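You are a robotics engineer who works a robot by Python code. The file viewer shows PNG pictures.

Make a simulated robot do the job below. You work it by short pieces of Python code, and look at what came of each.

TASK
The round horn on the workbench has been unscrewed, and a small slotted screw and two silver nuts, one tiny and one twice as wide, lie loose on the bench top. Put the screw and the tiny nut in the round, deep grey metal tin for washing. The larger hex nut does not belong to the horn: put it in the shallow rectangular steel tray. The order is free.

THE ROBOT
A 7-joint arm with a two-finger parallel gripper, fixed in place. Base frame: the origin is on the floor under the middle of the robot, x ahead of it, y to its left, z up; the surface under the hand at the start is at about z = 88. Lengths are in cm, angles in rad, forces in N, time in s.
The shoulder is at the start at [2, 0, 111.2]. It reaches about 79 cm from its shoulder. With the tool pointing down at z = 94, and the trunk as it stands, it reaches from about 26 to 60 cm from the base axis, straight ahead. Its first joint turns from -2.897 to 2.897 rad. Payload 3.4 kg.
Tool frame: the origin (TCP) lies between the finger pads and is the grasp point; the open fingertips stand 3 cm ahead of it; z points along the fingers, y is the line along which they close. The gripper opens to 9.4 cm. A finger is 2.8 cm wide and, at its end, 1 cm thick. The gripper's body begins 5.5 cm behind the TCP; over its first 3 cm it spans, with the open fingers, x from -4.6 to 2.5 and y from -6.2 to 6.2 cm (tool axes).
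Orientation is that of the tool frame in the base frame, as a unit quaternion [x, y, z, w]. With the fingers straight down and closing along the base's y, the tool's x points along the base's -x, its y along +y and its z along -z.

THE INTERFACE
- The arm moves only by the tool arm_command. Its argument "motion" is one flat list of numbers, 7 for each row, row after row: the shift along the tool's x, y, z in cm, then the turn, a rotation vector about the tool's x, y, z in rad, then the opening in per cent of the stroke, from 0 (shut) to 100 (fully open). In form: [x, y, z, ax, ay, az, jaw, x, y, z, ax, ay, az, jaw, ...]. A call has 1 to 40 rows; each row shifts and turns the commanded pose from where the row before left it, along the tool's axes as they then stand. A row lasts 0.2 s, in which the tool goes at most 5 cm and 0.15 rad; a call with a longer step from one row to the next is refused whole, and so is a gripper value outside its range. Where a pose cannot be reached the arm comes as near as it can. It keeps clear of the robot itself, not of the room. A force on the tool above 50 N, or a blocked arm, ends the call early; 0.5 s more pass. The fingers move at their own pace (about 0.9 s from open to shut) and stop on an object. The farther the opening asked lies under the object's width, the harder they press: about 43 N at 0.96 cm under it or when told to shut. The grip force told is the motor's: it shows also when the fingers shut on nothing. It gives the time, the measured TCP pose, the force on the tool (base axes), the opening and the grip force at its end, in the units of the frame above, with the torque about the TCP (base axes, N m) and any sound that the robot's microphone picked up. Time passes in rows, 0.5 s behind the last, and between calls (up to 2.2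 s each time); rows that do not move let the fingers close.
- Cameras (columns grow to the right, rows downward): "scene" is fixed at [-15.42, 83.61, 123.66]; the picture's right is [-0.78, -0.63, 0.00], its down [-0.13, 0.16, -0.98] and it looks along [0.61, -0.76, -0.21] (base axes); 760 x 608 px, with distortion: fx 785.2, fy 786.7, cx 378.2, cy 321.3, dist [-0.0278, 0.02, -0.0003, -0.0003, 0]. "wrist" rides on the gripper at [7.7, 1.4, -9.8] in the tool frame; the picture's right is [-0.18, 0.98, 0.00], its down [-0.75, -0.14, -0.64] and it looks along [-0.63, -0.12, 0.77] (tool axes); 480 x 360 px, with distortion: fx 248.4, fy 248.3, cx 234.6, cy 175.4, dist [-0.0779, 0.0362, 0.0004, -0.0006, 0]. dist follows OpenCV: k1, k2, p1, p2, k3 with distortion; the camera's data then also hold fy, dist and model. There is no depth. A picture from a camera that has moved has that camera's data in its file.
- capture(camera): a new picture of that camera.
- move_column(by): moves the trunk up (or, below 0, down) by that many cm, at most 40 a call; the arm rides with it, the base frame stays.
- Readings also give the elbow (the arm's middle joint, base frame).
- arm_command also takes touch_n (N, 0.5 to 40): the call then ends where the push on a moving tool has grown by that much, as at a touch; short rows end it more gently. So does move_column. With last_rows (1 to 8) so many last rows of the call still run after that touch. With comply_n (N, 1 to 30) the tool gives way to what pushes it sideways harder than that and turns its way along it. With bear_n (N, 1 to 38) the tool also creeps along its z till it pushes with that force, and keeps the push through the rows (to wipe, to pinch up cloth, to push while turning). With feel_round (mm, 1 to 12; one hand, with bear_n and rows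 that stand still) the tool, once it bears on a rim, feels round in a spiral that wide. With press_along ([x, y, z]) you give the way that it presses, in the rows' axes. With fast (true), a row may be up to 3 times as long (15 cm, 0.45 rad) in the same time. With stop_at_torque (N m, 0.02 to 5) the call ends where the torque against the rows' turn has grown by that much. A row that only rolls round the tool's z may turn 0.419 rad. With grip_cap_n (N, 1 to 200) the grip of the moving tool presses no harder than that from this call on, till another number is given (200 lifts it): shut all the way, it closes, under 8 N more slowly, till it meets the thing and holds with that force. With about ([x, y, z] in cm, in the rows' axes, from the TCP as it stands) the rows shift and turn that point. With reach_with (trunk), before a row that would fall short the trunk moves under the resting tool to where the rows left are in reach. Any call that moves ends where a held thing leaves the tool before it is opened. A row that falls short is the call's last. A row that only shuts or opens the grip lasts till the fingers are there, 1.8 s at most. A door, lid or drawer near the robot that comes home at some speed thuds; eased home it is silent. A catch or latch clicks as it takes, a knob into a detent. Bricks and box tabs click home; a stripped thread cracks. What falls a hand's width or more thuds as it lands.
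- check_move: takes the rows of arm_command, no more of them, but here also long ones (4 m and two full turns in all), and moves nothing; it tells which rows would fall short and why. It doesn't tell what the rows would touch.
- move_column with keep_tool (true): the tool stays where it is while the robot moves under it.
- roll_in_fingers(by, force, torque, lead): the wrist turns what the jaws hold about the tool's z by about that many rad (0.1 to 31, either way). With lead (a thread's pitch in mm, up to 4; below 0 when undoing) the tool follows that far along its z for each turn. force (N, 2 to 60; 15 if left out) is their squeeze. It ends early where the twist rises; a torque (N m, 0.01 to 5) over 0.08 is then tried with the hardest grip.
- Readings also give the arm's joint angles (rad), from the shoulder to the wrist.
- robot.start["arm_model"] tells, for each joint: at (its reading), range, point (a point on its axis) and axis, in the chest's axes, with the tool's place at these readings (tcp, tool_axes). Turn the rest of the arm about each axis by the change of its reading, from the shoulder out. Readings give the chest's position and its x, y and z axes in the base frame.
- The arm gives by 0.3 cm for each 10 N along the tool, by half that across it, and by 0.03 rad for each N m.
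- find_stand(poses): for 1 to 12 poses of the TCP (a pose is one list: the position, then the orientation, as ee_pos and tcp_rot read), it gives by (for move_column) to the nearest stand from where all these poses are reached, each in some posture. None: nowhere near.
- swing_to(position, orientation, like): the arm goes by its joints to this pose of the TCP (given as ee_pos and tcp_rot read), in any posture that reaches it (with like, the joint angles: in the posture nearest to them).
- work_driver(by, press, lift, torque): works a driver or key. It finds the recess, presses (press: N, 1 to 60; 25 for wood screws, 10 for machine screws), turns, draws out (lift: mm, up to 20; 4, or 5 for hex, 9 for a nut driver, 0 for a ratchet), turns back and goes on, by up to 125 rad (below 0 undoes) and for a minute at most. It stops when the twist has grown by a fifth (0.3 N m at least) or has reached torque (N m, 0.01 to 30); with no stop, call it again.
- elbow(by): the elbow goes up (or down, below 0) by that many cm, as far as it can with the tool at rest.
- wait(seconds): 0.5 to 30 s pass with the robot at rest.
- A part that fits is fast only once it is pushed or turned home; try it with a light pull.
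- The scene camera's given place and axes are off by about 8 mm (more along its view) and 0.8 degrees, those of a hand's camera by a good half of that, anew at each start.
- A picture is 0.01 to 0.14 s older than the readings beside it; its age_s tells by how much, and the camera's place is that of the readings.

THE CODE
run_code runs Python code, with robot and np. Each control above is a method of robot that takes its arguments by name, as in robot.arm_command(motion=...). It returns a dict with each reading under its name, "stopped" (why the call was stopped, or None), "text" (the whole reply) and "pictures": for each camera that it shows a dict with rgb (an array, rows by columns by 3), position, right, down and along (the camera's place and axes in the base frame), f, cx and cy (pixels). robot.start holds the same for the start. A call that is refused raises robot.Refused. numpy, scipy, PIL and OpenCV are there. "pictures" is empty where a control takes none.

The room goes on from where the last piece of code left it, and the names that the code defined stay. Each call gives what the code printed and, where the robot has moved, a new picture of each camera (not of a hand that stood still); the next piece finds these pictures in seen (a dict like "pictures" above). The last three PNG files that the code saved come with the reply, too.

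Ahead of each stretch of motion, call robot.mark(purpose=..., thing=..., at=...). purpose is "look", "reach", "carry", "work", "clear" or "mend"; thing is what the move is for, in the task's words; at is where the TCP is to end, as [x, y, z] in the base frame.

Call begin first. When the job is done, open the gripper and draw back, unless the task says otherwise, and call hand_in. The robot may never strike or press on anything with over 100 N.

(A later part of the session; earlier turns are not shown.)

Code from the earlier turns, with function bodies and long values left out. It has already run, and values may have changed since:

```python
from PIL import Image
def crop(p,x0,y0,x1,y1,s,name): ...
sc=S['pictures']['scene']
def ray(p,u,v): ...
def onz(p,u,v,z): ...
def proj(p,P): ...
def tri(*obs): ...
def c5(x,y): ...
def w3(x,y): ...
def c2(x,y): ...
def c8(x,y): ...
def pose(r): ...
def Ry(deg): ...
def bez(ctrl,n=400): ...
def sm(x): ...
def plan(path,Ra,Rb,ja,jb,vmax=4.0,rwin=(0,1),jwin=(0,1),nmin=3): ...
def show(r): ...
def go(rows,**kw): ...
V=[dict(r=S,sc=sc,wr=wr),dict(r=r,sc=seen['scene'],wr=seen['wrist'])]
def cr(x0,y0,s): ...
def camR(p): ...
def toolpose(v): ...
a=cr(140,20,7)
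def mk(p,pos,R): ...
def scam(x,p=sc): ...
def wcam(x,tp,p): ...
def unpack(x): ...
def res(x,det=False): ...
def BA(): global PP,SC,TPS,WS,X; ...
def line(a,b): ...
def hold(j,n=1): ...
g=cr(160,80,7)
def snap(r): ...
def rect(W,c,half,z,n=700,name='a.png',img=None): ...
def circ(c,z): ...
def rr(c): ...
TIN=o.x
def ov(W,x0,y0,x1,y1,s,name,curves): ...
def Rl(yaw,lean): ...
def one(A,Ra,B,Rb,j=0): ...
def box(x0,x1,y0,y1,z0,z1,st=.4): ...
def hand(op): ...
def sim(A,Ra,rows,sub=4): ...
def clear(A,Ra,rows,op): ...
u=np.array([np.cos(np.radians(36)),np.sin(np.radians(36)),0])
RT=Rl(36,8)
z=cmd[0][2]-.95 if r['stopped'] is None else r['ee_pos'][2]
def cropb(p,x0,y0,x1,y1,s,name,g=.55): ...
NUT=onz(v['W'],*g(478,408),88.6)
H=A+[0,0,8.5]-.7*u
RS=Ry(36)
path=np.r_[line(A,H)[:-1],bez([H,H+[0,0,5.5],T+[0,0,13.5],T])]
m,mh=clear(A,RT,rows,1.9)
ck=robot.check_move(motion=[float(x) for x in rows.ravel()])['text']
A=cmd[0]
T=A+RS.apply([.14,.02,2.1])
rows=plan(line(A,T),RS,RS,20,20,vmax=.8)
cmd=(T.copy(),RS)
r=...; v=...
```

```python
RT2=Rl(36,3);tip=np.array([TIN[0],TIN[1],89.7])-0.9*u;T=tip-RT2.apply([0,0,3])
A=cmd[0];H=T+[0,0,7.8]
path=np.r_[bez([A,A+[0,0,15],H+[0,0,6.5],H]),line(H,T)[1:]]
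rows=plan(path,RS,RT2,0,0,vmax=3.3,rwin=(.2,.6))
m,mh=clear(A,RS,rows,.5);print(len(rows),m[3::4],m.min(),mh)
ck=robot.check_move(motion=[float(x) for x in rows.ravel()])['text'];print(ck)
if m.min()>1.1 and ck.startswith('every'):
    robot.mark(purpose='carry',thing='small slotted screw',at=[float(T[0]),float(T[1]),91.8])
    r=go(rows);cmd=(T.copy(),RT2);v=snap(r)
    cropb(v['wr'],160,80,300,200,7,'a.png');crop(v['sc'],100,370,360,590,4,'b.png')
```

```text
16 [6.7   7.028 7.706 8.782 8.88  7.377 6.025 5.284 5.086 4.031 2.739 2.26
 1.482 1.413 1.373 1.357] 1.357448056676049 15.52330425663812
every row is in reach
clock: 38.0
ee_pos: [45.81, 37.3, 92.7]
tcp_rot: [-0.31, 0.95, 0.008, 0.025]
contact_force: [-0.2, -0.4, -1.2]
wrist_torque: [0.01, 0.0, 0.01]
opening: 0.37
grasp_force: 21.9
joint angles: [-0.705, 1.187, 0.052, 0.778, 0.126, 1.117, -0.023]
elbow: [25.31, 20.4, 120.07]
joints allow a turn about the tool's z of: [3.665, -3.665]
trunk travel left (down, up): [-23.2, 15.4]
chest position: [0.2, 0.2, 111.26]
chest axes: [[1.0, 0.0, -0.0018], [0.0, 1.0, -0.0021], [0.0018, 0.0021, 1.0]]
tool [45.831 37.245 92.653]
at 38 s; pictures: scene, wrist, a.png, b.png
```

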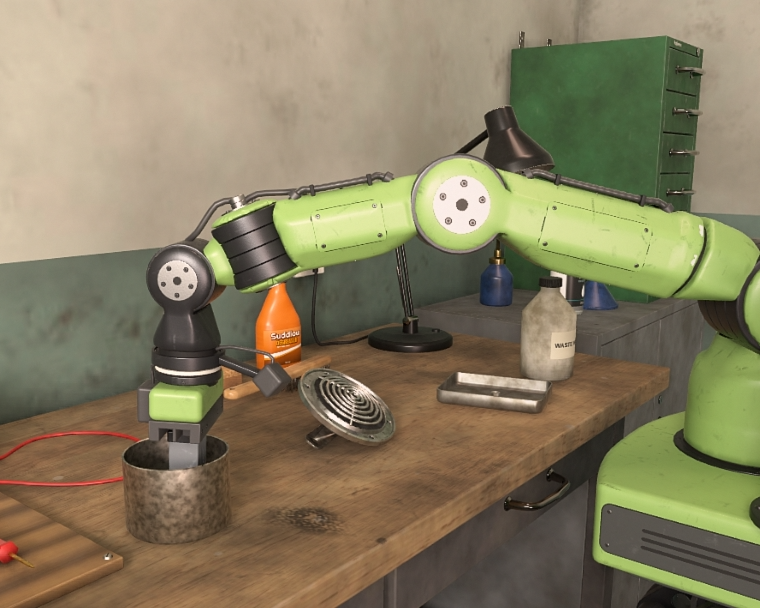

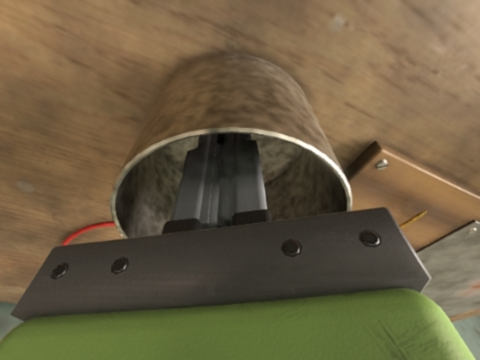

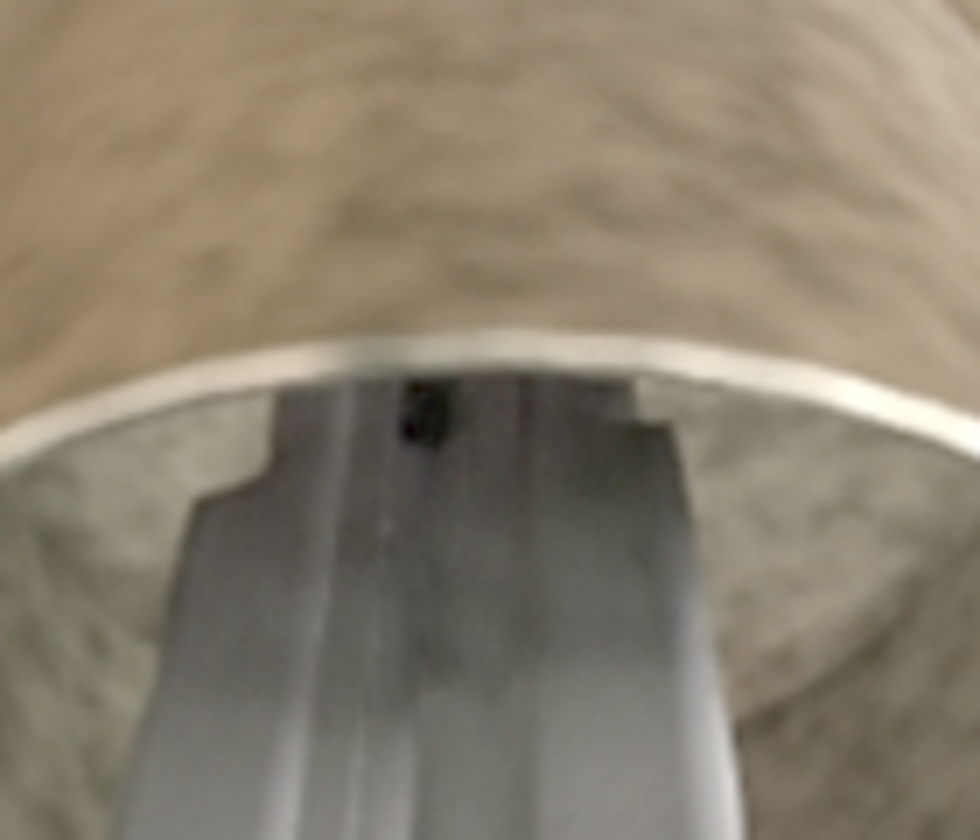

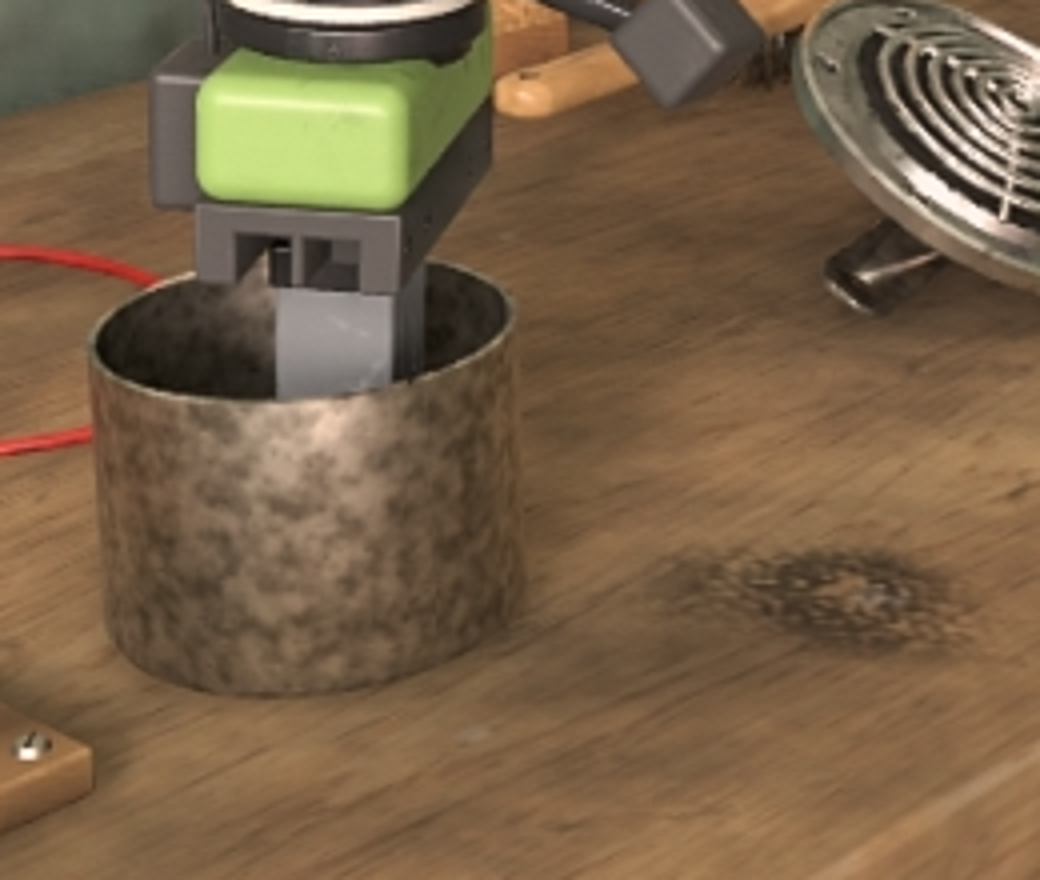

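```python
rows=np.array([np.r_[RT2.inv().apply([0,0,-d]),0,0,0,0] for d in (.3,.3,.2,.15)],float)
r=go(rows,touch_n=2.5)
z=cmd[0][2]-.95 if r['stopped'] is None else r['ee_pos'][2]
A=np.r_[cmd[0][:2],z]
H=A+[0,0,7.5];T=A+[0,0,17]-2.6*u
robot.mark(purpose='clear',thing='small slotted screw',at=[float(x) for x in T])
r=go(hold(18))
path=np.r_[line(A,H)[:-1],bez([H,H+[0,0,4],T])]
rows=plan(path,RT2,RT2,18,100,vmax=3.0,jwin=(.55,1))
m,mh=clear(A,RT2,rows,1.7);print(len(rows),m.min())
ck=robot.check_move(motion=[float(x) for x in rows.ravel()])['text'];print(ck)
if m.min()>.8 and ck.startswith('every'):
    r=go(rows);cmd=(T.copy(),RT2);v=snap(r)
    q=proj(v['W'],[TIN[0],TIN[1],88.3])[0].astype(int);print(q,proj(v['W'],NUT))
    cropb(v['wr'],q[0]-60,q[1]-45,q[0]+60,q[1]+75,8,'a.png',.8);crop(v['sc'],420,355,570,425,8,'b.png')
    Image.fromarray(np.vstack([sc['rgb'][230:],v['sc']['rgb'][230:]])).resize((1140,1134)).save('c.png')
```

```text
clock: 39.5
ee_pos: [45.86, 37.24, 91.87]
tcp_rot: [-0.31, 0.95, 0.007, 0.026]
contact_force: [0.4, -0.4, 0.4]
wrist_torque: [0.03, 0.0, 0.0]
opening: 0.37
grasp_force: 22.7
joint angles: [-0.703, 1.197, 0.054, 0.787, 0.126, 1.1, -0.023]
elbow: [25.54, 20.14, 119.93]
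joints allow a turn about the tool's z of: [3.665, -3.665]
trunk travel left (down, up): [-23.2, 15.4]
chest position: [0.19, 0.19, 111.26]
chest axes: [[1.0, 0.0, -0.0017], [0.0, 1.0, -0.0021], [0.0017, 0.0021, 1.0]]
stopped in row 4: the force on the tool changed by as much as was asked; the commanded pose now lies on the row's line, as far along as the tool got
clock: 40.3
ee_pos: [45.9, 37.21, 91.88]
tcp_rot: [-0.31, 0.95, 0.007, 0.026]
contact_force: [0.2, -0.3, 0.3]
mean force: [-0.33, -0.25, 0.12]
wrist_torque: [-0.03, -0.01, 0.0]
opening: 1.79
grasp_force: 0.0
joint angles: [-0.703, 1.199, 0.052, 0.78, 0.126, 1.105, -0.023]
elbow: [25.66, 19.9, 120.06]
joints allow a turn about the tool's z of: [3.665, -3.665]
trunk travel left (down, up): [-23.2, 15.4]
chest position: [0.19, 0.19, 111.26]
chest axes: [[1.0, 0.0, -0.0017], [0.0, 1.0, -0.0021], [0.0017, 0.0021, 1.0]]
9 0.9256653253774113
every row is in reach
clock: 42.5
ee_pos: [43.71, 35.66, 108.89]
tcp_rot: [-0.309, 0.951, 0.006, 0.025]
contact_force: [0.8, -0.7, -0.2]
wrist_torque: [0.03, -0.02, -0.01]
opening: 9.42
grasp_force: 0.1
joint angles: [-0.723, 0.923, 0.009, 0.714, 0.12, 1.452, -0.023]
elbow: [22.7, 18.22, 128.18]
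joints allow a turn about the tool's z of: [3.491, -3.665]
trunk travel left (down, up): [-23.2, 15.4]
chest position: [0.17, 0.18, 111.26]
chest axes: [[1.0, 0.0, -0.0015], [0.0, 1.0, -0.002], [0.0015, 0.002, 1.0]]
tool [ 43.744  35.625 108.886]
[236  78] [[236.969  87.73 ]]
at 42 s; pictures: scene, wrist, a.png, b.png, c.png
```

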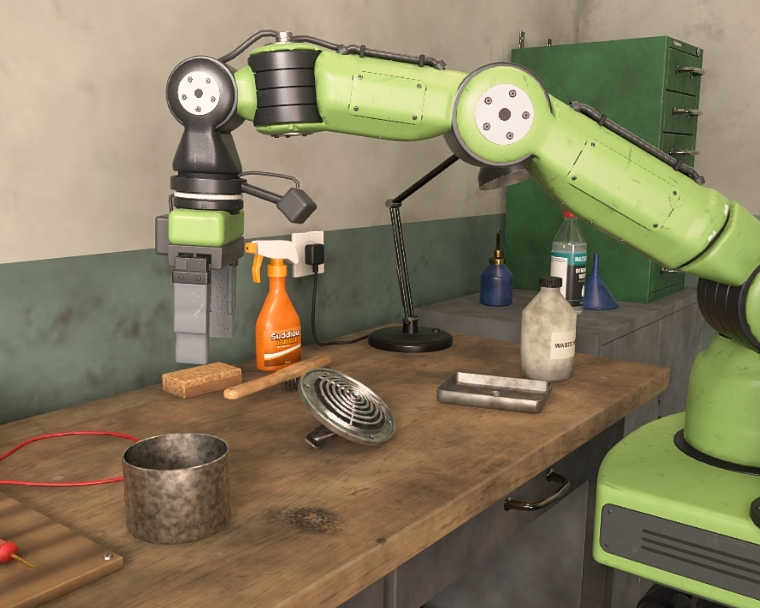

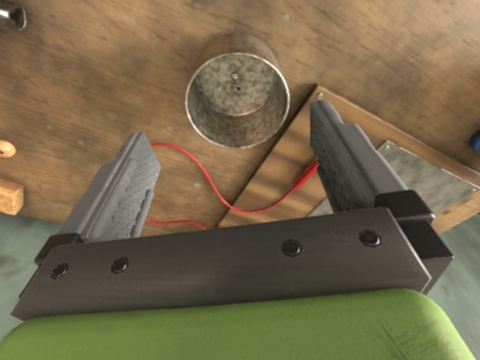

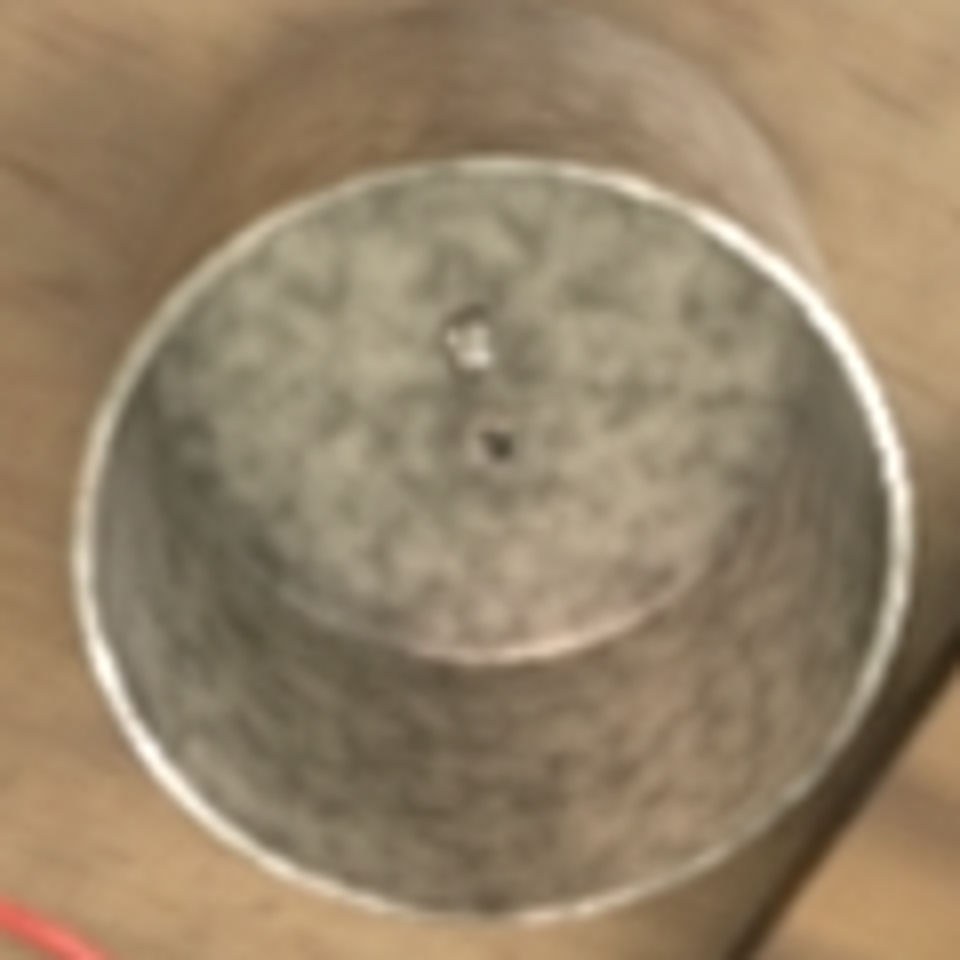

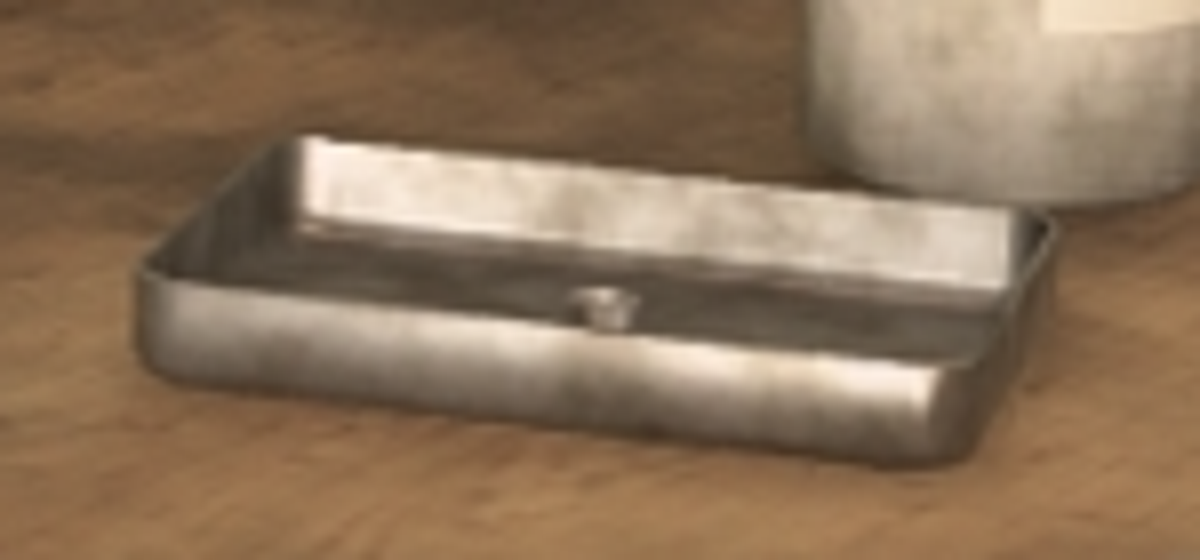

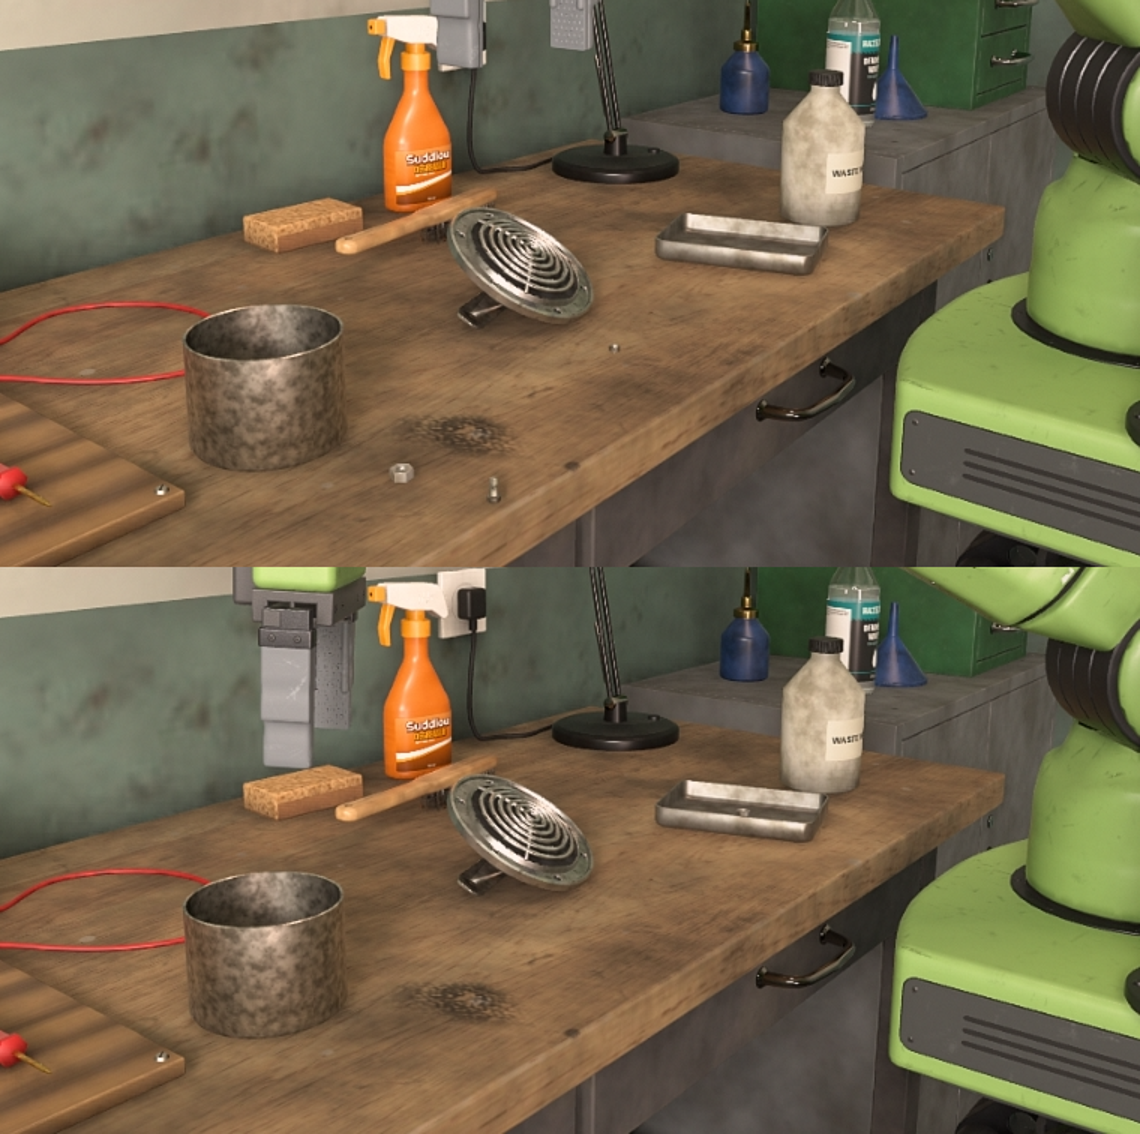

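Request:
hand_in()

```text
Handed in.
```

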